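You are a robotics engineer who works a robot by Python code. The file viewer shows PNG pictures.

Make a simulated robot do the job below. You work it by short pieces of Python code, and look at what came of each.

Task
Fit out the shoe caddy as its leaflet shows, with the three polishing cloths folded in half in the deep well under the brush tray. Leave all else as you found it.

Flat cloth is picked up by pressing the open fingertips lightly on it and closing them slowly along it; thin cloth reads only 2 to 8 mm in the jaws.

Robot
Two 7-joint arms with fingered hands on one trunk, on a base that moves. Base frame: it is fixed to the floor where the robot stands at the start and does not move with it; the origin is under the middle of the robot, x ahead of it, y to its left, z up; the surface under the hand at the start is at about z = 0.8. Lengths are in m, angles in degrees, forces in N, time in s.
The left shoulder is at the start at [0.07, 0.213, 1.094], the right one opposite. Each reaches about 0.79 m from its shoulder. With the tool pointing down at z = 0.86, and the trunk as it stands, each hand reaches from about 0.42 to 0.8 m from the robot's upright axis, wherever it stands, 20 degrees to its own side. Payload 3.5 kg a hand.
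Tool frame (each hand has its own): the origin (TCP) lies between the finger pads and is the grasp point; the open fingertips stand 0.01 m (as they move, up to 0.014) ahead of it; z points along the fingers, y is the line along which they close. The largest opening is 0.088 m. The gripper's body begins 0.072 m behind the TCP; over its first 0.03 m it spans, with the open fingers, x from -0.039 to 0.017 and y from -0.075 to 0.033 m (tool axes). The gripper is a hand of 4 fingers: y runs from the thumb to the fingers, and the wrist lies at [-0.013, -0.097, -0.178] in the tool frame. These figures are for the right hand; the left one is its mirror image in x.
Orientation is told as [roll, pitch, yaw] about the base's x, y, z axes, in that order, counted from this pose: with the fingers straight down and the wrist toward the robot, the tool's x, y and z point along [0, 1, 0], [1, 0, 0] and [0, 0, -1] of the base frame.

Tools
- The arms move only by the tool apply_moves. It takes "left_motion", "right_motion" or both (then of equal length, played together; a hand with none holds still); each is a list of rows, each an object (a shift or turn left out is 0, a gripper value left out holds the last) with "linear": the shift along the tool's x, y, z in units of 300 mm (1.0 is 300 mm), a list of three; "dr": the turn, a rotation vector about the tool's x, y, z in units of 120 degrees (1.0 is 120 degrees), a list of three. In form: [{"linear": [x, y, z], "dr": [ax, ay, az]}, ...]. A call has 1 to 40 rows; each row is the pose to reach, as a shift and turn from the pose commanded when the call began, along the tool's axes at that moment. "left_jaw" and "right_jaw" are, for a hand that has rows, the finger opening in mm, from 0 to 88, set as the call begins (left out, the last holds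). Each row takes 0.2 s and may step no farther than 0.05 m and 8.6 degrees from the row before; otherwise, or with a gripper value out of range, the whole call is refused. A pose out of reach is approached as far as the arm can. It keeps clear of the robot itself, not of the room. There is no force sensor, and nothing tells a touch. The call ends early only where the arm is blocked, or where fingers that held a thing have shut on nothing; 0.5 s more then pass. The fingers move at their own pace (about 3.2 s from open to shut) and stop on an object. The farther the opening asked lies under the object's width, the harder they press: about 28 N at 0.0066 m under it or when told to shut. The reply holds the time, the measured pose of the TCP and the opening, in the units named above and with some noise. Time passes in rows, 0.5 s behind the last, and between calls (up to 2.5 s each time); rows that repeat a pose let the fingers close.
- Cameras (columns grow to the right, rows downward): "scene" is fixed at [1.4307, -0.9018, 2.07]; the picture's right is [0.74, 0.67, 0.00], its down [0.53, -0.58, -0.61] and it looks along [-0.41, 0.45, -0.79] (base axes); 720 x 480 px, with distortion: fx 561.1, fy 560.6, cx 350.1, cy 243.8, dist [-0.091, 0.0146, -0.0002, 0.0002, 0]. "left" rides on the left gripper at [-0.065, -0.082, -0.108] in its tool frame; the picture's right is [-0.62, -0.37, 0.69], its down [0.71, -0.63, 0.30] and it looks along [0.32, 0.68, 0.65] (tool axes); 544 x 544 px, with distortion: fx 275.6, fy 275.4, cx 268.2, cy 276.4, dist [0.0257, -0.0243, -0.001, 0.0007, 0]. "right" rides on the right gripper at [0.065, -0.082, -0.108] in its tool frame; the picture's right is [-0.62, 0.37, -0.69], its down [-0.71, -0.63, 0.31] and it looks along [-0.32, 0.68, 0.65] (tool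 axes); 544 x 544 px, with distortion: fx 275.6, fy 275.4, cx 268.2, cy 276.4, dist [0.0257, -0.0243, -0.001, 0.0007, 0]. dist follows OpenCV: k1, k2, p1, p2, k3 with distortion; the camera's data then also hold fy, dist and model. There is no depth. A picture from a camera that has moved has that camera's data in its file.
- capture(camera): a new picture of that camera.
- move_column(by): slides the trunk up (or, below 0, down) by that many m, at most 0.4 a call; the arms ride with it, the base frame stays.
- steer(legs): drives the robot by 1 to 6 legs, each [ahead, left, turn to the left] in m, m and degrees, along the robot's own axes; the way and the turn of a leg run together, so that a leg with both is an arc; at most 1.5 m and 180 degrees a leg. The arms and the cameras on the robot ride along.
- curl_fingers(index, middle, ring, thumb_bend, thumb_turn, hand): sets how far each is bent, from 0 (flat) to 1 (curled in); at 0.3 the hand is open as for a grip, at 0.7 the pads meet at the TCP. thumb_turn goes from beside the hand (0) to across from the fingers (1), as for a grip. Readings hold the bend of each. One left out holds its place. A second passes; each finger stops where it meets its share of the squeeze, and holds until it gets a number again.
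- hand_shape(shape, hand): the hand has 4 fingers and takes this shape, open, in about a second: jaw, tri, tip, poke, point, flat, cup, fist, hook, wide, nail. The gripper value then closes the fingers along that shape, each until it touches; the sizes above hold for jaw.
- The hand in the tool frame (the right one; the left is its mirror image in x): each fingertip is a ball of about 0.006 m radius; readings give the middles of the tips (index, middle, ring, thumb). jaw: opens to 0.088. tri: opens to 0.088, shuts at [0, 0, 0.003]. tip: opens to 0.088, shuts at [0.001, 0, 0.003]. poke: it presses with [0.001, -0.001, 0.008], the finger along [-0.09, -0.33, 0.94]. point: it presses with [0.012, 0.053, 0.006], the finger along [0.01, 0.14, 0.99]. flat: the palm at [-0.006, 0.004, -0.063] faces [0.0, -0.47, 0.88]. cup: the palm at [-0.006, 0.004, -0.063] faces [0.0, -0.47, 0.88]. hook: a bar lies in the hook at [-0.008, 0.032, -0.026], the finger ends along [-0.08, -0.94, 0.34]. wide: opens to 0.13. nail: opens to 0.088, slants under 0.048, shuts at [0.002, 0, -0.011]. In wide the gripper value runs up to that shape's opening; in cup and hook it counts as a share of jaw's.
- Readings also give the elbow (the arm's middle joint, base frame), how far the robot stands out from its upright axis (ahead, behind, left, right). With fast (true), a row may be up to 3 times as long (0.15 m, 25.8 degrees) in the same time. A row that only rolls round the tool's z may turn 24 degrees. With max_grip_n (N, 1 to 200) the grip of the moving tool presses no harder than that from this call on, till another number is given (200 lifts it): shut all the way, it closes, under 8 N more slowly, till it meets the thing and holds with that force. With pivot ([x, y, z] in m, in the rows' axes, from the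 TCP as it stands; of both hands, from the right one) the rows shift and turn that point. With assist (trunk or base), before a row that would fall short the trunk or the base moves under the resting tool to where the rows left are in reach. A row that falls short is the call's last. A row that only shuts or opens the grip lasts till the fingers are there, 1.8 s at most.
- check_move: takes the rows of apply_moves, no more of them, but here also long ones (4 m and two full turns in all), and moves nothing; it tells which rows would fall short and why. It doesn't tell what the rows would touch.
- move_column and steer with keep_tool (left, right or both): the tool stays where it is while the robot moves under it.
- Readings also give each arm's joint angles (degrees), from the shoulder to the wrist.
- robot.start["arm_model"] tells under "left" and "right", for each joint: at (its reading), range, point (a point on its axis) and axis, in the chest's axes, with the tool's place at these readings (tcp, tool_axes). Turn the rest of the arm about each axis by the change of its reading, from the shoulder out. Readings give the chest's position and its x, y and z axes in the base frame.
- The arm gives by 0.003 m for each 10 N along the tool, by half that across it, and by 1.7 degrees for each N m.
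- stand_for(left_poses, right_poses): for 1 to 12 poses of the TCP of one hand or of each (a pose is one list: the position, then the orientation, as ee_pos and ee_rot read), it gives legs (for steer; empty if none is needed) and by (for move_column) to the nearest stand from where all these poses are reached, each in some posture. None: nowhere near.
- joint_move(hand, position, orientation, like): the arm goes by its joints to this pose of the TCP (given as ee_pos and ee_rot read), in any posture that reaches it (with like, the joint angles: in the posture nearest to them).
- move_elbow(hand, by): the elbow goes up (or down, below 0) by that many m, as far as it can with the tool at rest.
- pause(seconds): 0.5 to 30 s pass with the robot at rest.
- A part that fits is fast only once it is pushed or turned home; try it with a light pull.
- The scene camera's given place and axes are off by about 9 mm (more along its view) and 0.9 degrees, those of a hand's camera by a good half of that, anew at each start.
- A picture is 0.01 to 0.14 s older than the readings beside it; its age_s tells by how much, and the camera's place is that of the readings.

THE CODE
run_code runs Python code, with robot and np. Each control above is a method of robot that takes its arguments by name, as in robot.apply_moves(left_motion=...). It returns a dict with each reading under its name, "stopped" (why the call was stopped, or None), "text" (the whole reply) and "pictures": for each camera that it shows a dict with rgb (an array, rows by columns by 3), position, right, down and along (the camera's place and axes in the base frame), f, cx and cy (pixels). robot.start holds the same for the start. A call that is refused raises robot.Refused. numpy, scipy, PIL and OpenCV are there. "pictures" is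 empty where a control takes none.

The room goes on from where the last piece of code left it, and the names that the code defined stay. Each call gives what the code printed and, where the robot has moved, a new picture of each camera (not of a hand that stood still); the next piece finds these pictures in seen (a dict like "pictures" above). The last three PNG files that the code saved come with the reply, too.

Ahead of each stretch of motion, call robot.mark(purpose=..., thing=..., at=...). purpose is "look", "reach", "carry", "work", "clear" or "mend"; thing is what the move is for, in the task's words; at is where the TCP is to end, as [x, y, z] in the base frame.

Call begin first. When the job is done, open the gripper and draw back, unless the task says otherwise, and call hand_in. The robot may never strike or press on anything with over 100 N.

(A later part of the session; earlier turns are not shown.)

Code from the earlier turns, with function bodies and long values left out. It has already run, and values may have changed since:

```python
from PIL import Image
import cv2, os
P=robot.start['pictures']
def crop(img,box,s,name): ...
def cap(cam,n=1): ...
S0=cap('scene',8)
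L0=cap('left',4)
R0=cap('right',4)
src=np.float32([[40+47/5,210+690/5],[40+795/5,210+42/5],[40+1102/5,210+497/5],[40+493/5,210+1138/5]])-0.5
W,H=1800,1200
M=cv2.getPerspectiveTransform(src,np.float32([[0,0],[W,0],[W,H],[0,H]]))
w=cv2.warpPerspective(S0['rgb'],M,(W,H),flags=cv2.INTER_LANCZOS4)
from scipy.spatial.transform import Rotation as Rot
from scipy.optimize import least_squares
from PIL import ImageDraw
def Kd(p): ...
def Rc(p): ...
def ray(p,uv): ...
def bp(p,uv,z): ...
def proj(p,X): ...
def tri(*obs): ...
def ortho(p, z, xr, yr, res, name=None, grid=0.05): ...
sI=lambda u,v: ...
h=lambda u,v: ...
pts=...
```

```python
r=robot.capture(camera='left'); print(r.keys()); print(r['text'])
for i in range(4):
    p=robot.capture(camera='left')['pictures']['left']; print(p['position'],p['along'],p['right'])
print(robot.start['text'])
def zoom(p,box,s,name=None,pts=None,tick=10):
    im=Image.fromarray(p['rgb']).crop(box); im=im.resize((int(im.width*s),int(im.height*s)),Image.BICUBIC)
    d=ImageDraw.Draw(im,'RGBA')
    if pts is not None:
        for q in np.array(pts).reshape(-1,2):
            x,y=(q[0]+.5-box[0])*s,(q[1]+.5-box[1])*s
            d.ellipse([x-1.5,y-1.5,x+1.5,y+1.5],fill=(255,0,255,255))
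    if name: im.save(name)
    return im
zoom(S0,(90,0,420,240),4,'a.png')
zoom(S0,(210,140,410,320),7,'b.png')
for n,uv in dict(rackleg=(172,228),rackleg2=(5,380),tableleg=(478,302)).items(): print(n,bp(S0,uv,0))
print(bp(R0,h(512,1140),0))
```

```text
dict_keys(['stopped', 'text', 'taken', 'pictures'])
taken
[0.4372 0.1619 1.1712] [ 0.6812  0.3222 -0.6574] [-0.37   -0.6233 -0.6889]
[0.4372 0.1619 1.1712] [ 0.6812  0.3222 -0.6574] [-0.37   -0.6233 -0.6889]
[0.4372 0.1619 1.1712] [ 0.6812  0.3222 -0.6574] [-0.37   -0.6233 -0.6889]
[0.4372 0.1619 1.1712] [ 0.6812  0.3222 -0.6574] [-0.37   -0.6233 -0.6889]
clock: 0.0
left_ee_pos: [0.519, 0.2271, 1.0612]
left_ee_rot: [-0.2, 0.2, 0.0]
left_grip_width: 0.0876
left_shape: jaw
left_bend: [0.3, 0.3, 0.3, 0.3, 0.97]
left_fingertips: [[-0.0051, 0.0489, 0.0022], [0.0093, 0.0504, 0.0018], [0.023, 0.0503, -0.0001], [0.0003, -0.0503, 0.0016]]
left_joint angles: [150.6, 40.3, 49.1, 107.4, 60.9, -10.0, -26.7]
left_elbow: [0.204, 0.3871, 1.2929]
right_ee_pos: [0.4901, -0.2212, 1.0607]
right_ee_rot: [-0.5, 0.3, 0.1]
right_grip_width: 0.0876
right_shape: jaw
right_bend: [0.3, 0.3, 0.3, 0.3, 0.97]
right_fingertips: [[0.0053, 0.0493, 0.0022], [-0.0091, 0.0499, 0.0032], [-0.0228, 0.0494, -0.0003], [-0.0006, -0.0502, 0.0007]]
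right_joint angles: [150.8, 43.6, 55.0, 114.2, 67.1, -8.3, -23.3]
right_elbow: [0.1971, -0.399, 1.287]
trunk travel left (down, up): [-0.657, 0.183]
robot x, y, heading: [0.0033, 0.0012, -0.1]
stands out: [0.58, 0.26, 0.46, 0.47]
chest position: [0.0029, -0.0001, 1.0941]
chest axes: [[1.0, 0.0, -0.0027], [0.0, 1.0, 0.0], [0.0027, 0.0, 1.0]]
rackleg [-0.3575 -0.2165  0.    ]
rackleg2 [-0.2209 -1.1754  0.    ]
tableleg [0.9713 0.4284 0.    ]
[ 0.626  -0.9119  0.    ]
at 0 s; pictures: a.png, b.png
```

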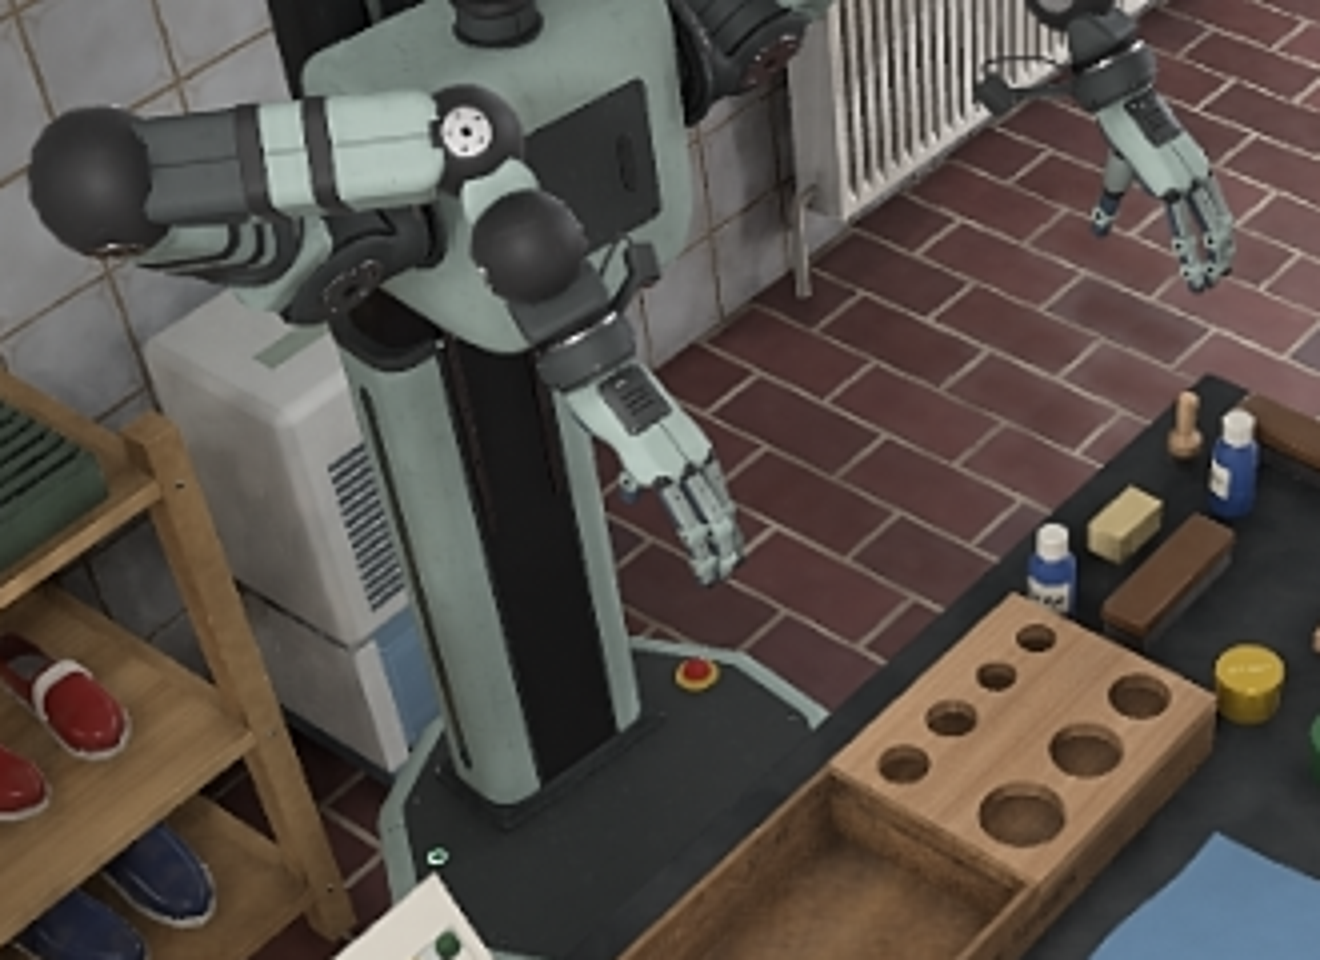

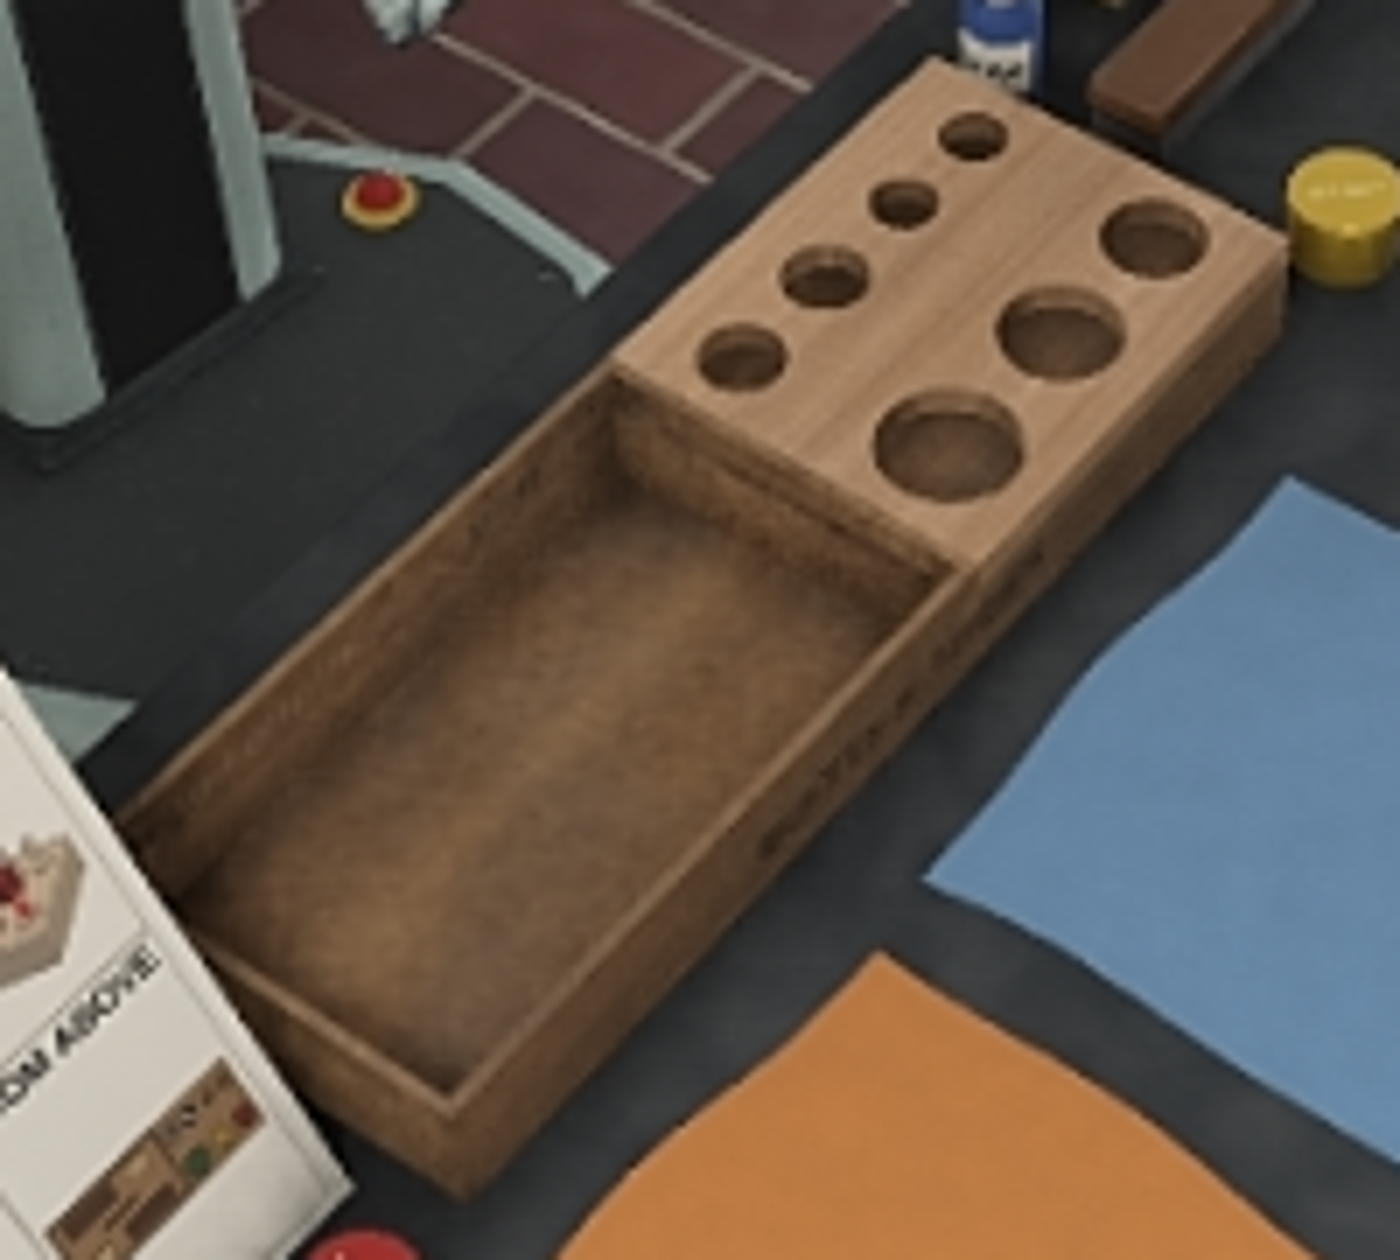

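```python
b7=lambda u,v:(210+u/7-.5,140+v/7-.5)
pts['cornerFL'][0]=(S0,b7(1287,243))
pts['wellNL']=[(S0,b7(611,358)),(R0,h(398,697))]
pts['leafbase']=[(R0,h(1011,1310)),(S0,(72,386))]
pts['trayP1']=[(S0,sI(724,364)),(L0,h(803,630))]
pts['trayP2']=[(S0,sI(811,402)),(L0,h(756,594))]
pts['trayP3']=[(S0,sI(876,424)),(L0,h(727,567))]
pts['trayP4']=[(S0,sI(1082,516)),(L0,h(650,508))]
pts['trayP5']=[(S0,sI(792,268)),(L0,h(693,798))]
pts['blueC3']=[(S0,b7(1290,475))]
pts['orangeC']=[(S0,(415,331)),(R0,h(742,476))]
pts['brushA']=[(S0,sI(377,366)),(L0,h(1173,612))]
def corr(p,c):
    q=dict(p); R=Rc(p); R2=R@Rot.from_rotvec(c[3:]).as_matrix()
    q['position']=np.array(p['position'])+R@c[:3]; q['right'],q['down'],q['along']=R2.T
    return q
names=[k for k in pts if len(pts[k])>1 and k not in('brushA',)]
cams=[S0,L0,R0]; ci={id(c):i for i,c in enumerate(cams)}
top=['cornerFL','holeRed','holeYel','holeGrn','holeD1','holeD2','holeB1','holeB2','wellNL']
tab=['tablecorner','bluecorner','bluecorner2','orangeC','leafbase']
trayt=['trayA','trayB','trayC','trayP1','trayP2','trayP3','trayP4','trayP5']
def res(x,show=False):
    C=x[:18].reshape(3,6); Z=x[18:21]; X=x[21:].reshape(-1,3); cc=[corr(c,C[i]) for i,c in enumerate(cams)]; r=[]
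    for n,P_ in zip(names,X):
        for p,uv in pts[n]:
            e=proj(cc[ci[id(p)]],P_)-uv; r+=list(e/0.6)
            if show: print(n,ci[id(p)],e.round(1),P_)
        if n in top: r.append((P_[2]-Z[0])/0.0005)
        if n in tab: r.append((P_[2]-Z[1])/0.002)
        if n in trayt: r.append((P_[2]-Z[2])/0.0005)
    r+=list(C[0]/np.r_[.006,.006,.009,[np.radians(.6)]*3])
    for i in(1,2): r+=list(C[i]/np.r_[[.004]*3,[np.radians(.4)]*3])
    return np.array(r)
x0=np.r_[np.zeros(18),.875,.8,.825,np.array([tri(*pts[n])[0] for n in names]).ravel()]
s=least_squares(res,x0,loss='soft_l1',x_scale=0.01); res(s.x,True); print(s.x[:18].reshape(3,6),s.x[18:21])
CC={'scene':s.x[:6],'left':s.x[6:12],'right':s.x[12:18]}
```

```text
cornerFL 0 [ 0.8 -0.7] [0.7389 0.0633 0.8636]
cornerFL 1 [ 0.1 -0.3] [0.7389 0.0633 0.8636]
cornerFL 2 [-0.1 -0. ] [0.7389 0.0633 0.8636]
holeRed 0 [-0.  -0.1] [0.6948 0.0237 0.8637]
holeRed 1 [ 0. -0.] [0.6948 0.0237 0.8637]
holeRed 2 [ 0.  -0.1] [0.6948 0.0237 0.8637]
holeYel 0 [-0.1 -0.3] [ 0.7018 -0.0438  0.8637]
holeYel 1 [-0.2 -0. ] [ 0.7018 -0.0438  0.8637]
holeYel 2 [-0.   0.2] [ 0.7018 -0.0438  0.8637]
holeGrn 0 [ 0.2 -0.2] [ 0.7099 -0.1212  0.8637]
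holeGrn 2 [0.  0.1] [ 0.7099 -0.1212  0.8637]
holeD1 0 [0. 0.] [0.5969 0.0172 0.8637]
holeD1 2 [-0.  0.] [0.5969 0.0172 0.8637]
holeD2 0 [ 0.2 -0. ] [ 0.6023 -0.0323  0.8637]
holeD2 2 [-0.   0.1] [ 0.6023 -0.0323  0.8637]
holeB1 0 [0.1 0.2] [ 0.6075 -0.0873  0.8638]
holeB1 2 [-0.1  0. ] [ 0.6075 -0.0873  0.8638]
holeB2 0 [-0.1  0.1] [ 0.6139 -0.1441  0.8637]
holeB2 2 [-0. -0.] [ 0.6139 -0.1441  0.8637]
yel 0 [0.3 0.2] [0.7218 0.1259 0.8341]
yel 1 [ 0.2 -0.1] [0.7218 0.1259 0.8341]
yel 2 [-0.1 -0.1] [0.7218 0.1259 0.8341]
grn 0 [-0.2 -0.1] [0.821  0.1225 0.8343]
grn 1 [-0.   0.4] [0.821  0.1225 0.8343]
grn 2 [ 0.3 -0. ] [0.821  0.1225 0.8343]
bot1 0 [ 0. -0.] [0.5468 0.0917 0.8899]
bot1 1 [ 0. -0.] [0.5468 0.0917 0.8899]
bot2 0 [ 0.1 -0. ] [0.5643 0.2995 0.8897]
bot2 1 [ 0. -0.] [0.5643 0.2995 0.8897]
daub 0 [ 0.2 -0.1] [0.4986 0.3171 0.8672]
daub 1 [ 0.1 -0. ] [0.4986 0.3171 0.8672]
tablecorner 0 [-0.1 -0.8] [0.4343 0.4249 0.8013]
tablecorner 1 [ 0.  -0.1] [0.4343 0.4249 0.8013]
bluecorner 0 [0.4 0. ] [1.0565 0.0277 0.8032]
bluecorner 1 [0.9 0.1] [1.0565 0.0277 0.8032]
bluecorner 2 [ 0.1 -0.2] [1.0565 0.0277 0.8032]
bluecorner2 0 [ 0.2 -0.1] [ 1.0839 -0.2316  0.8025]
bluecorner2 2 [-0.   0.2] [ 1.0839 -0.2316  0.8025]
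trayA 0 [ 0.6 -0.9] [0.7245 0.2082 0.818 ]
trayA 1 [ 0.2 -0.1] [0.7245 0.2082 0.818 ]
trayB 0 [ 0.1 -0.1] [0.6989 0.3803 0.8181]
trayB 1 [ 0.1 -0. ] [0.6989 0.3803 0.8181]
trayC 0 [ 0.5 -1. ] [1.0221 0.2553 0.818 ]
trayC 1 [ 0.6 -0.2] [1.0221 0.2553 0.818 ]
wellNL 0 [-0.1  0.4] [ 0.5745 -0.1818  0.8638]
wellNL 2 [-0.1 -0. ] [ 0.5745 -0.1818  0.8638]
leafbase 2 [0. 0.] [ 0.5805 -0.9608  0.8022]
leafbase 0 [0.1 0. ] [ 0.5805 -0.9608  0.8022]
trayP1 0 [-3.2  6. ] [0.7563 0.2316 0.8181]
trayP1 1 [-0.5  0.1] [0.7563 0.2316 0.8181]
trayP2 0 [-3.8  5.8] [0.8151 0.2408 0.8181]
trayP2 1 [-0.6  0.1] [0.8151 0.2408 0.8181]
trayP3 0 [-4.1  7.7] [0.8611 0.2452 0.8181]
trayP3 1 [-0.8  0.1] [0.8611 0.2452 0.8181]
trayP4 0 [-1.2  8.4] [1.0075 0.2695 0.8181]
trayP4 1 [-2.2  0.2] [1.0075 0.2695 0.8181]
trayP5 0 [ 0.2 -0.5] [0.7239 0.3681 0.818 ]
trayP5 1 [ 0.2 -0.1] [0.7239 0.3681 0.818 ]
orangeC 0 [-0.2  0.1] [ 1.0962 -0.282   0.8022]
orangeC 2 [-0.  -0.2] [ 1.0962 -0.282   0.8022]
[[ 0.004   0.0072  0.0057 -0.0084  0.0018  0.0014]
 [-0.0017 -0.0025  0.0014 -0.0013 -0.0106 -0.0014]
 [-0.0009  0.0035 -0.0124 -0.0007  0.0007  0.014 ]] [0.8637 0.8023 0.8181]
at 0 s; pictures: none, as the robot has not moved
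```

```python
pts['trayP1']=[(S0,sI(724,364)),(L0,h(772,671))]
pts['trayP2']=[(S0,sI(811,402)),(L0,h(727,632))]
pts['trayP3']=[(S0,sI(876,424)),(L0,h(696,609))]
pts['trayP4']=[(S0,sI(1082,516)),(L0,h(623,545))]
x0=np.r_[np.zeros(18),.875,.8,.825,np.array([tri(*pts[n])[0] for n in names]).ravel()]
s=least_squares(res,x0,loss='soft_l1',x_scale=0.01); print(s.cost,s.x[:18].reshape(3,6),s.x[18:21])
CC={'scene':s.x[:6],'left':s.x[6:12],'right':s.x[12:18]}
S=corr(S0,CC['scene']); L=corr(L0,CC['left']); R=corr(R0,CC['right'])
ortho(S,0.802,(0.7,1.22),(-0.95,0.15),0.0007,'a.png')
ortho(S,0.864,(0.5,0.85),(-0.6,0.12),0.0005,'b.png')
ortho(R,0.864,(0.5,0.85),(-0.6,0.12),0.0005,'c.png')
# leaflet
lc=[(40+47/5-.5,210+690/5-.5),(40+795/5-.5,210+42/5-.5),(40+1102/5-.5,210+497/5-.5),(40+493/5-.5,210+1138/5-.5)]
b=bp(S,lc[2:],0.806); print(b,np.linalg.norm(b[0]-b[1]))
for z in (1.04,1.05,1.06,1.07):
    t=bp(S,lc[:2],z); print(z,t.ravel(),np.linalg.norm(t[0]-t[1]))
print('leg',bp(R,h(512,1140),0))
print('column foot',bp(S,[(90+530/4,800/4),(90+640/4,720/4)],0.2),bp(S,[(90+530/4,800/4),(90+640/4,720/4)],0.25))
```

```text
12.894759808680808 [[ 0.0015  0.0041  0.0042 -0.0102  0.0035 -0.0031]
 [-0.0021 -0.0026  0.0029 -0.0028 -0.0043 -0.0029]
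 [-0.0008  0.0039 -0.0117  0.0009 -0.0001  0.011 ]] [0.8636 0.802  0.818 ]
[[ 0.7602 -0.5034  0.806 ]
 [ 0.8071 -0.9223  0.806 ]] 0.4215451400865454
1.04 [ 0.633  -0.9389  1.04    0.5889 -0.508   1.04  ] 0.4331266619193713
1.05 [ 0.6408 -0.9385  1.05    0.5972 -0.5118  1.05  ] 0.4288975311565162
1.06 [ 0.6486 -0.9381  1.06    0.6054 -0.5157  1.06  ] 0.4246684003936611
1.07 [ 0.6564 -0.9378  1.07    0.6136 -0.5195  1.07  ] 0.42043926963080597
leg [ 0.6152 -0.9033  0.    ]
column foot [[-0.1059 -0.047   0.2   ]
 [-0.1077  0.118   0.2   ]] [[-0.0646 -0.0699  0.25  ]
 [-0.0664  0.0907  0.25  ]]
at 0 s; pictures: a.png, b.png, c.png
```

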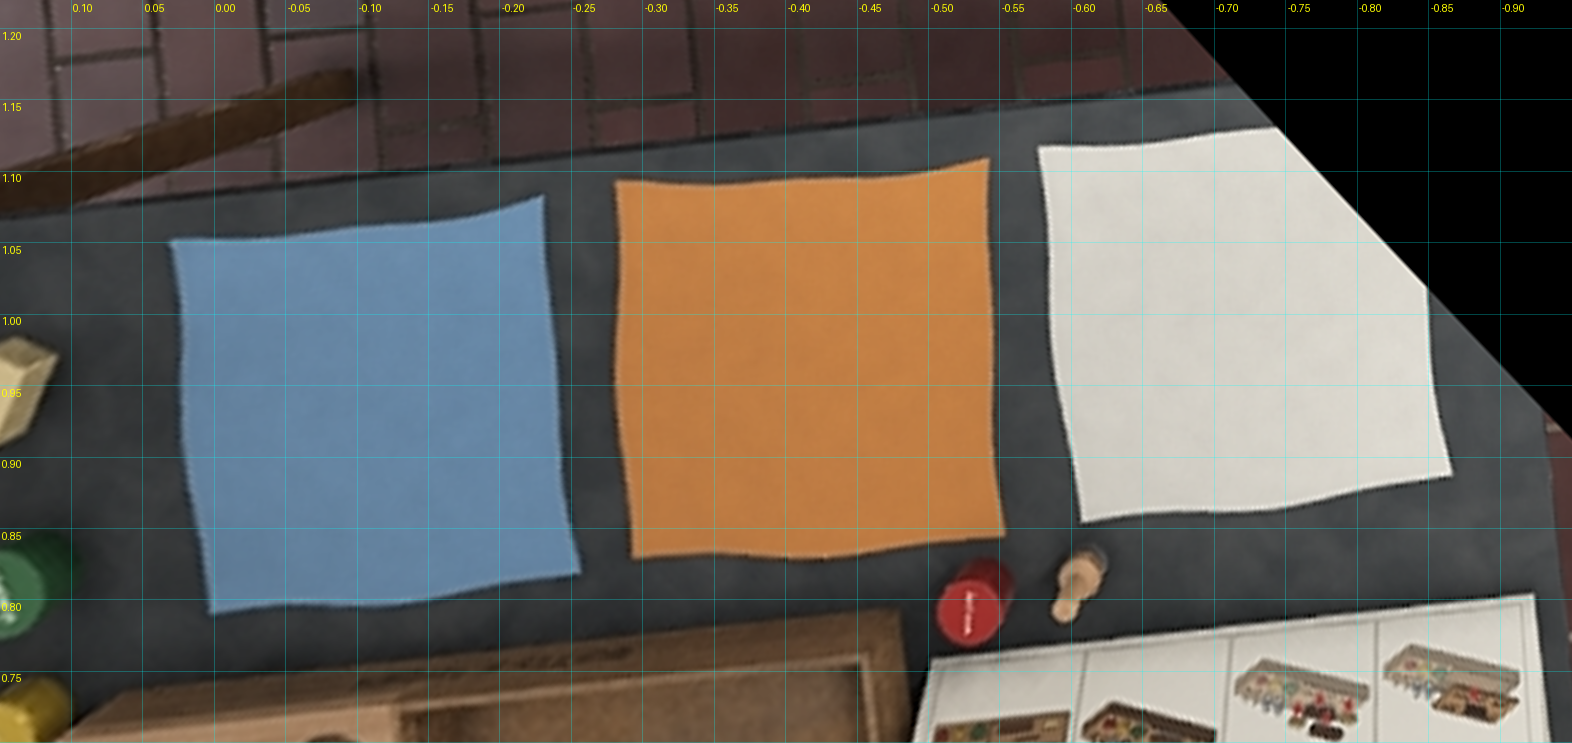

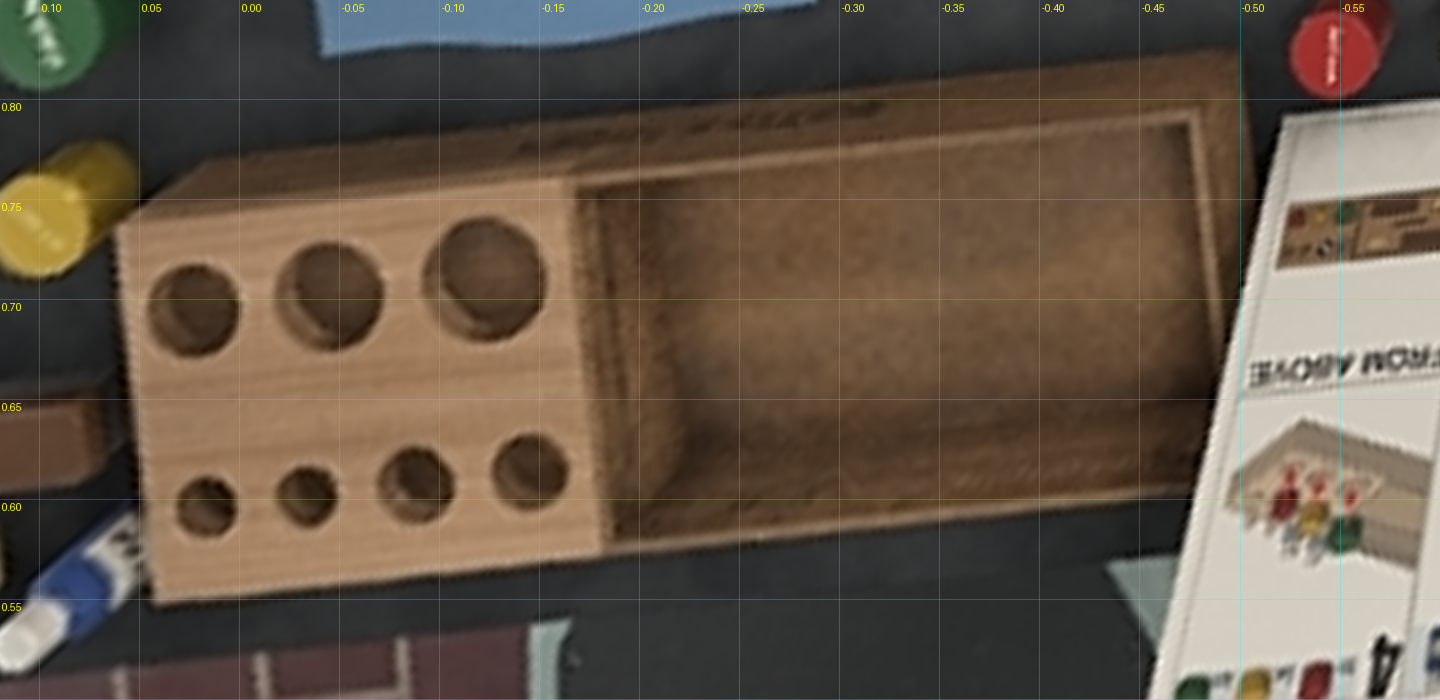

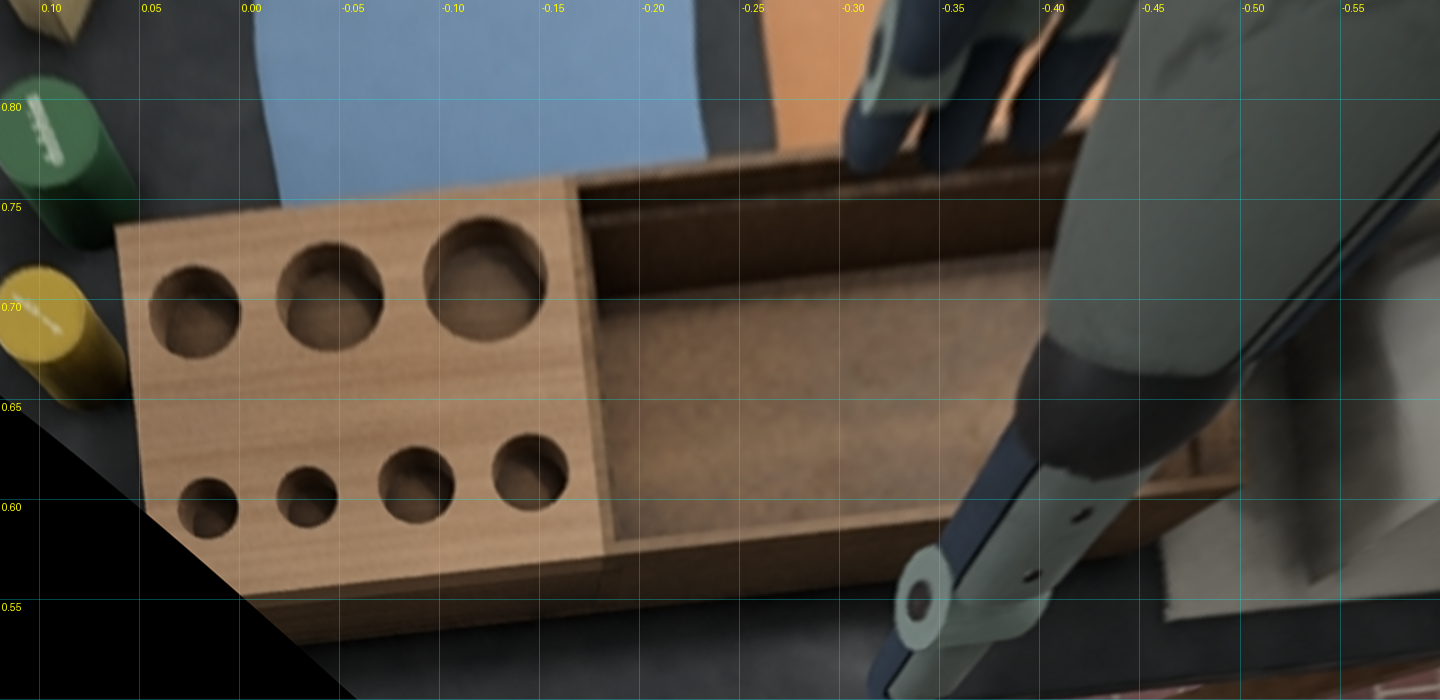

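```python
R00=np.array([[0,1,0],[1,0,0],[0,0,-1.]]).T
def Rm(rpy): return Rot.from_euler('xyz',rpy,degrees=True).as_matrix()@R00
def rpy(Rr): return Rot.from_matrix(Rr@R00.T).as_euler('xyz',degrees=True)
AM=robot.start['arm_model']
def fk(hand,q):
    m=AM[hand]; Rr=np.eye(3); t=np.zeros(3); P_=[]; A_=[]
    for i in range(7):
        p=np.array(m['point'][i]); a=np.array(m['axis'][i]); a=a/np.linalg.norm(a)
        P_.append(Rr@p+t); A_.append(Rr@a)
        Ri=Rot.from_rotvec(a*np.radians(q[i]-m['at'][i])).as_matrix()
        t=Rr@(p-Ri@p)+t; Rr=Rr@Ri
    return Rr@np.array(m['tcp'])+t,Rr@np.array(m['tool_axes']).T,np.array(P_),np.array(A_)
def ik(hand,p,Rt,q0,w=0.0,n=120):
    rg=np.array(AM[hand]['range'],float); q=np.array(q0,float)
    for it in range(n):
        x,Rr,P_,A_=fk(hand,q); e=np.r_[p-x,0.25*Rot.from_matrix(Rt@Rr.T).as_rotvec()]
        if np.linalg.norm(e)<2e-4: break
        J=np.r_[np.cross(A_,x-P_).T,0.25*A_.T]
        e=e*min(1,0.04/np.linalg.norm(e)); free=np.ones(7,bool)
        for k in range(3):
            Jf=J*free; dq=np.degrees(Jf.T@np.linalg.solve(Jf@Jf.T+1e-4*np.eye(6),e))
            bad=((q+dq>rg[:,1]-2)&(dq>0))|((q+dq<rg[:,0]+2)&(dq<0))
            if not (bad&free).any(): break
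            free&=~bad
        q=np.clip(q+dq,rg[:,0]+2,rg[:,1]-2)
    x,Rr,P_,A_=fk(hand,q); e=np.r_[p-x,0.25*Rot.from_matrix(Rt@Rr.T).as_rotvec()]
    return q,np.linalg.norm(e),P_
for hand,sg in(('right',-1),):
  for zc in (1.094,1.18,1.27):
    for p in [(0.72,-0.095,0.81),(0.68,-0.095,0.81),(0.64,-0.095,0.81),(0.6,-0.095,0.81),(0.68,0,0.81),(0.45,-0.095,0.83),(0.4,-0.095,0.83),(0.35,-0.095,0.83),(0.35,-0.095,0.95),(0.42,0,0.83)]:
        q,e,P_=ik(hand,np.array(p)-[0,0,zc],R00,AM[hand]['at'])
        print(zc,p,round(e,4),q.round(0),'elb',(P_[3]+[0,0,zc]).round(2),'w',(P_[4]+[0,0,zc]).round(2))
TH=np.radians(5.8); U=np.array([np.cos(TH),np.sin(TH),0]); V=np.array([-np.sin(TH),np.cos(TH),0]); Zv=np.array([0,0,1.])
def T(u,v,z): return u*U+v*V+z*Zv
def toT(p): p=np.array(p); return np.stack([p@U,p@V,p@Zv],-1)
ps=lambda u,v,z:list(T(u,v,z))+[0,0,5.8]
print(robot.stand_for(left_poses=[ps(.915,-.112,.81),ps(.915,-.112,1.02),ps(.6,-.303,.95),ps(.7,-.303,.83)],right_poses=[ps(.915,-.302,.81),ps(.915,-.302,1.02),ps(.6,-.493,.95),ps(.7,-.493,.83)])['text'])
print(robot.stand_for(left_poses=[ps(.915,-.112,.81)],right_poses=[ps(.915,-.302,.81)])['text'])
```

```text
1.094 (0.72, -0.095, 0.81) 0.0002 [ 90.  -7.  42.  23.  38. -16. -36.] elb [ 0.36 -0.16  1.08] w [ 0.57 -0.1   1.03]
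1.094 (0.68, -0.095, 0.81) 0.0001 [100.   5.  48.  55.  39.   0. -30.] elb [ 0.36 -0.22  1.13] w [ 0.54 -0.11  1.05]
1.094 (0.64, -0.095, 0.81) 0.0001 [104.  10.  49.  72.  41.   9. -24.] elb [ 0.36 -0.24  1.15] w [ 0.51 -0.11  1.05]
1.094 (0.6, -0.095, 0.81) 0.0 [107.  14.  49.  85.  44.  15. -18.] elb [ 0.35 -0.26  1.16] w [ 0.48 -0.11  1.05]
1.094 (0.68, 0, 0.81) 0.0001 [ 94. -14.  45.  34.  44.  -8. -27.] elb [ 0.35 -0.12  1.1 ] w [ 0.53 -0.01  1.04]
1.094 (0.45, -0.095, 0.83) 0.0 [118.  17.  51. 125.  58.  30.  12.] elb [ 0.33 -0.28  1.21] w [ 0.34 -0.1   1.08]
1.094 (0.4, -0.095, 0.83) 0.0 [120.  12.  51. 135.  64.  33.  28.] elb [ 0.33 -0.25  1.23] w [ 0.29 -0.09  1.08]
1.094 (0.35, -0.095, 0.83) 0.0133 [115.   7.  58. 142.  77.  32.  44.] elb [ 0.34 -0.23  1.21] w [ 0.25 -0.07  1.07]
1.094 (0.35, -0.095, 0.95) 0.0339 [133.  20.  76. 138.  78.   0.  26.] elb [ 0.28 -0.29  1.28] w [ 0.25 -0.08  1.2 ]
1.094 (0.42, 0, 0.83) 0.0 [119.  -5.  57. 119.  64.  22.  31.] elb [ 0.33 -0.17  1.22] w [0.3  0.   1.08]
1.18 (0.72, -0.095, 0.81) 0.0057 [ 79. -12. -13.  16.   0. -26.  18.] elb [ 0.35 -0.16  1.1 ] w [ 0.55 -0.12  1.02]
1.18 (0.68, -0.095, 0.81) 0.0001 [ 87.   1.  45.  43.  33.   2. -32.] elb [ 0.36 -0.2   1.15] w [ 0.54 -0.11  1.05]
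1.18 (0.64, -0.095, 0.81) 0.0001 [ 92.   7.  46.  63.  34.  12. -27.] elb [ 0.36 -0.23  1.17] w [ 0.51 -0.11  1.05]
1.18 (0.6, -0.095, 0.81) 0.0 [ 95.  11.  46.  77.  36.  20. -22.] elb [ 0.36 -0.25  1.19] w [ 0.48 -0.12  1.06]
1.18 (0.68, 0, 0.81) 0.0054 [ 81. -19.  27.  21.  32. -13. -17.] elb [ 0.33 -0.11  1.11] w [ 0.52 -0.01  1.03]
1.18 (0.45, -0.095, 0.83) 0.0 [104.  15.  46. 116.  52.  41.   6.] elb [ 0.35 -0.27  1.23] w [ 0.36 -0.1   1.08]
1.18 (0.4, -0.095, 0.83) 0.0 [104.   9.  45. 126.  61.  46.  24.] elb [ 0.36 -0.24  1.23] w [ 0.31 -0.09  1.08]
1.18 (0.35, -0.095, 0.83) 0.0 [100.   1.  46. 134.  78.  49.  49.] elb [ 0.36 -0.2   1.21] w [ 0.25 -0.07  1.07]
1.18 (0.35, -0.095, 0.95) 0.0363 [119.  12.  64. 137.  77.  20.  34.] elb [ 0.33 -0.25  1.31] w [ 0.27 -0.07  1.2 ]
1.18 (0.42, 0, 0.83) 0.0 [104.  -8.  50. 111.  62.  34.  28.] elb [ 0.35 -0.15  1.23] w [0.32 0.01 1.08]
1.27 (0.72, -0.095, 0.81) 0.0404 [ 69.  -8.  22.  15.  15. -11. -19.] elb [ 0.33 -0.16  1.14] w [ 0.53 -0.12  1.04]
1.27 (0.68, -0.095, 0.81) 0.0065 [ 63. -11. -21.   5.   0. -24.  23.] elb [ 0.32 -0.17  1.12] w [ 0.52 -0.12  1.03]
1.27 (0.64, -0.095, 0.81) 0.0 [ 77.   1.  43.  43.  26.  10. -32.] elb [ 0.35 -0.2   1.18] w [ 0.51 -0.11  1.05]
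1.27 (0.6, -0.095, 0.81) 0.0 [ 81.   7.  43.  62.  27.  21. -27.] elb [ 0.36 -0.23  1.21] w [ 0.48 -0.12  1.06]
1.27 (0.68, 0, 0.81) 0.0414 [ 75. -11.  37.  31.  26.   5. -23.] elb [ 0.34 -0.14  1.17] w [ 0.5  -0.04  1.06]
1.27 (0.45, -0.095, 0.83) 0.0 [ 89.  14.  42. 104.  39.  48.  -6.] elb [ 0.36 -0.26  1.24] w [ 0.37 -0.11  1.08]
1.27 (0.4, -0.095, 0.83) 0.0 [ 88.  11.  41. 112.  47.  55.   7.] elb [ 0.36 -0.25  1.24] w [ 0.33 -0.1   1.08]
1.27 (0.35, -0.095, 0.83) 0.0002 [ 86.   2.  38. 119.  63.  60.  32.] elb [ 0.36 -0.21  1.23] w [ 0.27 -0.07  1.07]
1.27 (0.35, -0.095, 0.95) 0.0001 [105.   2.  50. 139.  81.  45.  51.] elb [ 0.36 -0.2   1.33] w [ 0.25 -0.07  1.19]
1.27 (0.42, 0, 0.83) 0.0 [88. -8. 44. 97. 55. 43. 18.] elb [ 0.36 -0.15  1.24] w [0.33 0.   1.08]
legs: None
by: None
legs: [[0.375, 0.0, 0.0]]
by: 0.0
at 0 s; pictures: scene
```

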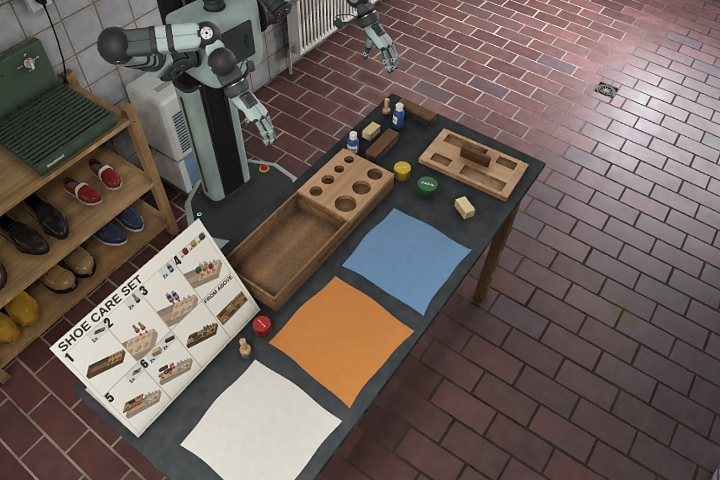

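```python
ST={'r':robot.start}; CMD={}; VIEWS=[]
def upd(r,sync=()):
    ST['r']=r
    for hd in sync: CMD[hd]=(np.array(r[hd+'_ee_pos'],float),Rm(r[hd+'_ee_rot']))
    return r
upd(robot.start,('left','right'))
def base():
    x,y,a=ST['r']['robot x, y, heading']; return np.array([x,y,0.]),a
def show(hands=('left','right')):
    r=ST['r']; b,a=base(); print('t',r['clock'],'stopped',r['stopped'],'base',toT(b)[:2],a,'chest z',r['chest position'][2])
    for hd in hands:
        p=np.array(r[hd+'_ee_pos']); print(hd,'T',toT(p),'rot',r[hd+'_ee_rot'],'err',toT(p-CMD[hd][0]),'w',r[hd+'_grip_width'],'elb',toT(r[hd+'_elbow']).round(3),'q',r[hd+'_joint angles'])
        print('   tips',r[hd+'_fingertips'])
def drive(u,v,head=5.8,**kw):
    b,a=base(); d=T(u,v,0)-b; da=np.radians(head-a); ca,sa=np.cos(np.radians(a)),np.sin(np.radians(a))
    loc=np.array([ca*d[0]+sa*d[1],-sa*d[0]+ca*d[1]])
    if abs(da)>1e-3:
        M=np.array([[np.sin(da),-(1-np.cos(da))],[1-np.cos(da),np.sin(da)]])/da; loc=np.linalg.solve(M,loc)
    return upd(robot.steer(legs=[[float(loc[0]),float(loc[1]),float(head-a)]],**kw),('left','right'))
def col(by): return upd(robot.move_column(by=float(by)),('left','right'))
def mark(purpose,thing,at): robot.mark(purpose=purpose,thing=thing,at=[float(round(x,4)) for x in at])
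from scipy.spatial.transform import Slerp
def traj(hd,wps,speed=0.16,n=None,rs=30.,rad=0.03):
    # wps: list of (pos,R or None); rounded corners, eased ends
    p0,R0_=CMD[hd]; Ps=[p0]; Rs=[R0_]
    for p,Rr in wps: Ps.append(np.array(p,float)); Rs.append(Rs[-1] if Rr is None else Rr)
    seg=[max(np.linalg.norm(Ps[i+1]-Ps[i]),np.degrees(Rot.from_matrix(Rs[i+1]@Rs[i].T).magnitude())/rs*speed,1e-5) for i in range(len(Ps)-1)]
    s=np.r_[0,np.cumsum(seg)]; Ps=np.array(Ps); sl=Slerp(s,Rot.from_matrix(Rs))
    lin=lambda t:np.array([np.interp(t,s,Ps[:,k]) for k in range(3)])
    def pos(t):
        for i in range(1,len(s)-1):
            r=min(rad,seg[i-1]/2,seg[i]/2)
            if abs(t-s[i])<r:
                w=(t-s[i]+r)/(2*r); return (1-w)**2*lin(s[i]-r)+2*w*(1-w)*Ps[i]+w*w*lin(s[i]+r)
        return lin(t)
    if n is None: n=max(2,int(np.ceil(s[-1]/speed/0.2*1.25)))
    x=(np.arange(n)+.5)/n; vel=np.minimum(1,np.minimum(x/0.15,(1-x)/0.25)); ts=np.minimum(np.cumsum(vel)/vel.sum()*s[-1],s[-1])
    return [(pos(t),sl([t]).as_matrix()[0]) for t in ts]
def rows(hd,tr):
    p0,R0_=CMD[hd]
    return [{'linear':[float(x) for x in R0_.T@(p-p0)/0.3],'dr':[float(x) for x in np.degrees(Rot.from_matrix(R0_.T@Rr).as_rotvec())/120]} for p,Rr in tr]
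def play(trs,jaw=None,check=False,**kw):
    a={}
    for hd,tr in trs.items():
        a[hd+'_motion']=rows(hd,tr)
        if jaw is not None and not check:
            j=jaw.get(hd) if isinstance(jaw,dict) else jaw
            if j is not None: a[hd+'_jaw']=float(j)
    if check: return robot.check_move(**a)['text']
    r=upd(robot.apply_moves(**a,**kw))
    for hd,tr in trs.items():
        CMD[hd]=tr[-1]
        if r['stopped']: upd(r,(hd,))
    if r['stopped']: print('STOPPED',r['stopped'],r['text'][:300])
    return r
def go(jaw=None,speed=0.16,check=False,n=None,rad=0.03,rs=30.,left=None,right=None,**kw):
    W_={k:v for k,v in(('left',left),('right',right)) if v is not None}
    if n is None: n=max(len(traj(k,v,speed,None,rs,rad)) for k,v in W_.items())
    trs={k:traj(k,v,speed,n,rs,rad) for k,v in W_.items()}
    if check: return play({k:v[::-(-n//40)] if n>40 else v for k,v in trs.items()},check=True)
    for i in range(0,n,40):
        r=play({k:v[i:i+40] for k,v in trs.items()},jaw if i==0 else None,**kw)
        if r['stopped']: break
    return r
def look(cam,n=3,tag=''):
    p=cap(cam,n); p['cam']=cam; p['tag']=tag; p['st']={k:v for k,v in ST['r'].items() if k not in('pictures','text')}; VIEWS.append(p); p['id']=len(VIEWS)-1
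    return corr(p,CC[cam])
for p,c in((S0,'scene'),(L0,'left'),(R0,'right')):
    p['cam']=c; p['tag']='start'; p['st']={k:v for k,v in robot.start.items() if k not in('pictures','text')}; VIEWS.append(p); p['id']=len(VIEWS)-1
mark('reach','blue polishing cloth',T(.915,-.207,.81))
col(0.14); drive(0.30,-0.207); show()
RD=Rm([0,0,5.8])
print(go(left=[(T(.915,-.112,.86),RD)],right=[(T(.915,-.302,.86),RD)],check=True))
```

```text
t 5.3 stopped None base [ 0.2965 -0.2079] 5.8 chest z 1.2339
left T [0.8191 0.0163 1.2011] rot [-0.2, 0.3, 5.5] err [0. 0. 0.] w 0.0876 elb [0.504 0.178 1.433] q [150.6, 40.3, 49.3, 107.4, 61.1, -10.0, -26.7]
   tips [[-0.0051, 0.0489, 0.0022], [0.0093, 0.0504, 0.0018], [0.023, 0.0503, -0.0001], [0.0003, -0.0503, 0.0016]]
right T [ 0.7879 -0.4318  1.1999] rot [-0.5, 0.4, 5.6] err [0. 0. 0.] w 0.0877 elb [ 0.493 -0.608  1.426] q [150.7, 43.7, 55.1, 114.3, 67.2, -8.3, -23.3]
   tips [[0.0053, 0.0493, 0.0022], [-0.0091, 0.0499, 0.0032], [-0.0228, 0.0494, -0.0003], [-0.0006, -0.0502, 0.0007]]
every row is in reach
left fingertips at the last pose, as now bent (base frame): [[0.969, -0.019, 0.859], [0.969, -0.005, 0.858], [0.968, 0.009, 0.861], [0.87, -0.024, 0.86]]
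right fingertips at the last pose, as now bent (base frame): [[0.988, -0.198, 0.859], [0.99, -0.212, 0.858], [0.992, -0.226, 0.861], [0.89, -0.213, 0.86]]
at 5 s; pictures: scene, right, left
```

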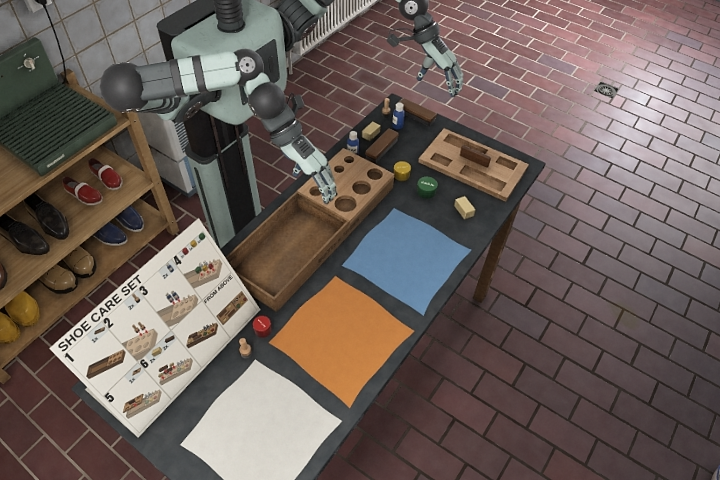

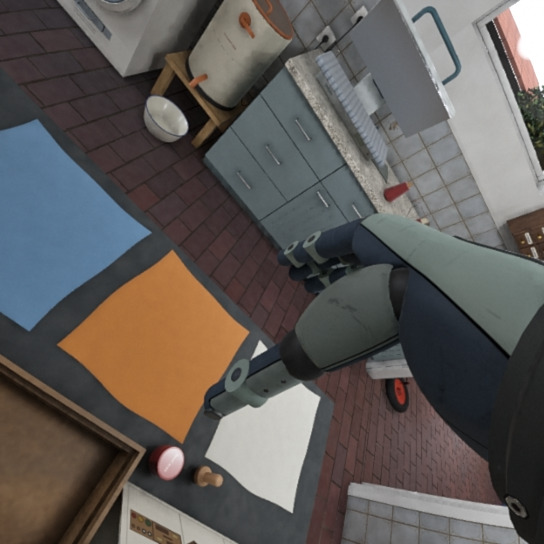

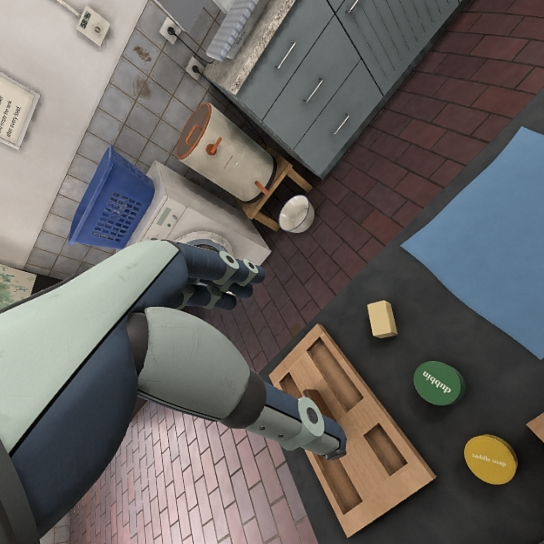

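```python
look('left',tag='high'); look('right',tag='high'); look('scene',4,tag='high')
mark('reach','blue polishing cloth',T(.915,-.207,.85))
go(left=[(T(.915,-.112,.90),RD),(T(.915,-.112,.85),RD)],right=[(T(.915,-.302,.90),RD),(T(.915,-.302,.85),RD)],jaw=50,speed=0.2)
show()
l=look('left',tag='hoverblue'); r_=look('right',tag='hoverblue'); s_=look('scene',4,tag='hoverblue')
a=ortho(l,0.802,(0.72,1.15),(-0.35,0.15),0.0007); b=ortho(r_,0.802,(0.72,1.15),(-0.35,0.15),0.0007)
def side(ims,name):
    W_=sum(i.width for i in ims); I=Image.new('RGB',(W_,max(i.height for i in ims))); x=0
    for i in ims: I.paste(i,(x,0)); x+=i.width
    I.save(name)
side([a,b],'a.png')
```

```text
t 9.0 stopped None base [ 0.2964 -0.208 ] 5.8 chest z 1.2325
left T [ 0.9135 -0.1115  0.8502] rot [-0.1, 0.2, 5.7] err [-0.0015  0.0005  0.0002] w 0.0522 elb [0.665 0.033 1.237] q [95.0, 9.7, 43.0, 73.8, 32.8, 18.2, -21.3]
   tips [[-0.0051, 0.0302, 0.0036], [0.009, 0.031, 0.0031], [0.0229, 0.0319, 0.0], [0.0008, -0.0308, 0.0036]]
right T [ 0.9144 -0.301   0.852 ] rot [-0.2, -0.1, 5.6] err [-0.0006  0.001   0.002 ] w 0.0517 elb [ 0.662 -0.449  1.232] q [93.9, 9.2, 45.9, 72.5, 34.7, 19.0, -23.0]
   tips [[0.0055, 0.031, 0.004], [-0.0083, 0.0312, 0.0034], [-0.023, 0.0321, 0.0001], [0.0006, -0.0322, 0.0038]]
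at 9 s; pictures: scene, right, left, a.png
```

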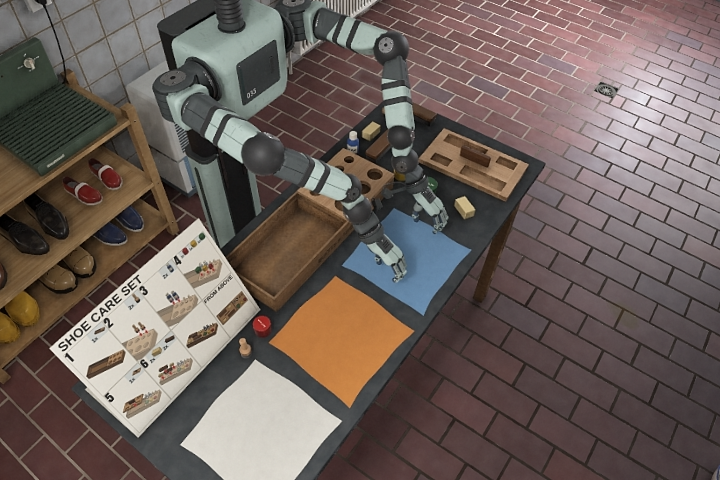

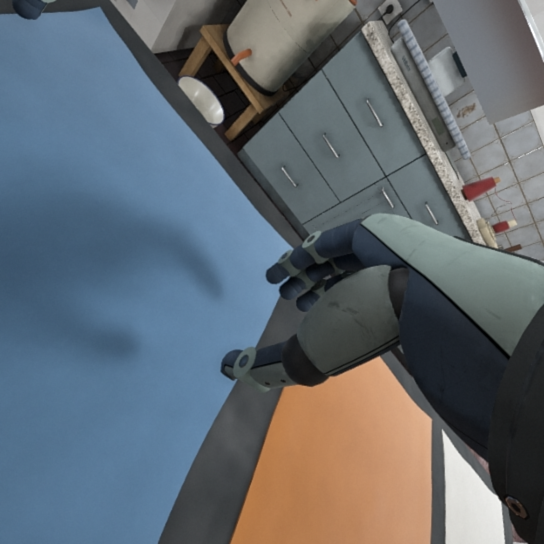

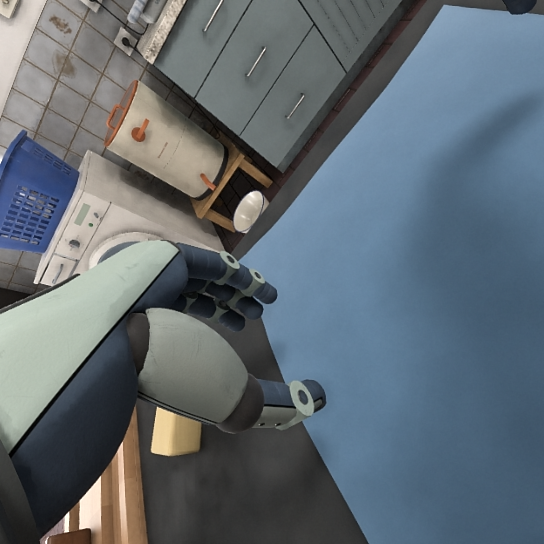

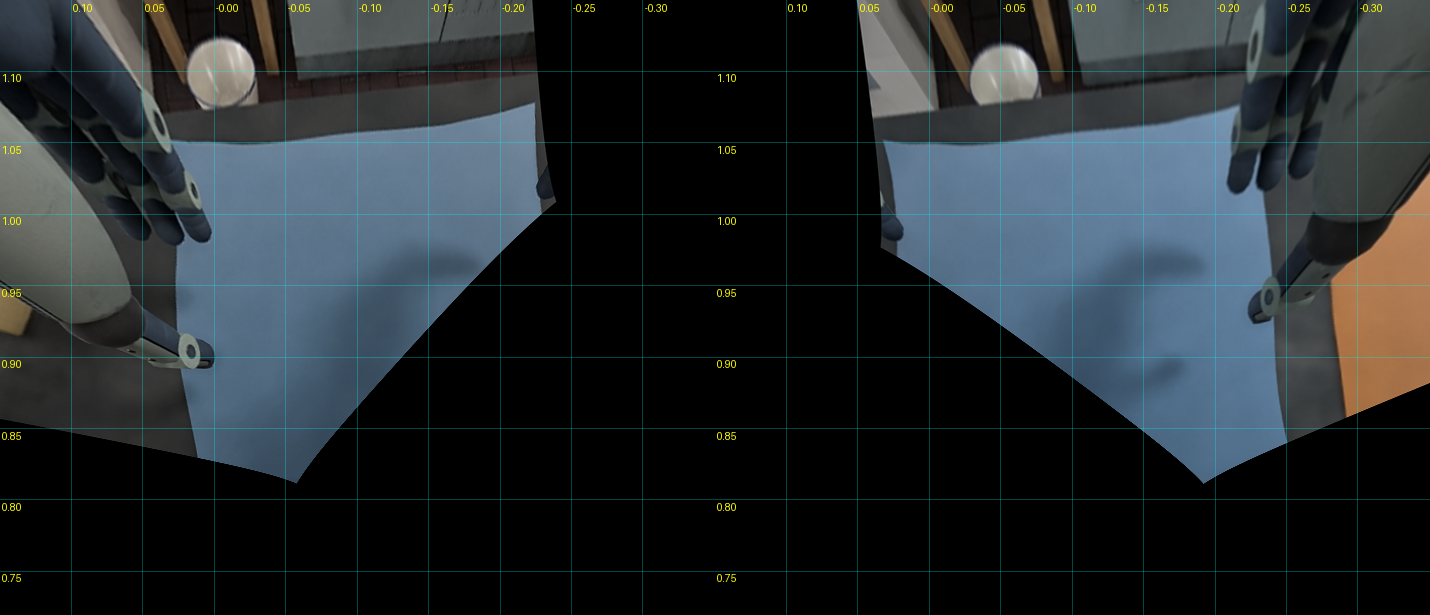

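```python
def tipsW(st,hd): return np.array(st[hd+'_ee_pos'])+np.array(st[hd+'_fingertips'])@Rm(st[hd+'_ee_rot']).T
def zoomc(p,box,s,circ=(),pts=None):
    im=zoom(p,box,s,None,pts); d=ImageDraw.Draw(im,'RGBA')
    for (q,r,c) in circ:
        x,y=(q[0]+.5-box[0])*s,(q[1]+.5-box[1])*s; d.ellipse([x-r*s,y-r*s,x+r*s,y+r*s],outline=c)
    return im
ims=[]
for vid,box in((6,(190,240,350,440)),(7,(200,220,360,420))):
    p=VIEWS[vid]; hd=p['cam']; X=tipsW(p['st'],hd); circ=[]
    for q,c in((p,(255,0,0,255)),(corr(p,CC[hd]),(0,255,0,255))):
        for x in X: circ.append((proj(q,x),0.006*275/np.linalg.norm(x-q['position']),c))
    q=dict(p); q['rgb']=np.clip(255*(p['rgb']/255.)**0.6,0,255).astype(np.uint8)
    ims.append(zoomc(q,box,5,circ))
side(ims,'a.png')
p=VIEWS[8]; circ=[(proj(corr(p,CC['scene']),x),2.2,(0,255,0,255)) for hd in('left','right') for x in tipsW(p['st'],hd)]
zoomc(p,(360,190,470,295),10,circ).save('b.png')
side([zoom(VIEWS[3],(250,100,544,544),2.5),zoom(VIEWS[4],(0,100,340,544),2.5)],'c.png')
```

```text
at 9 s; pictures: a.png, b.png, c.png
```

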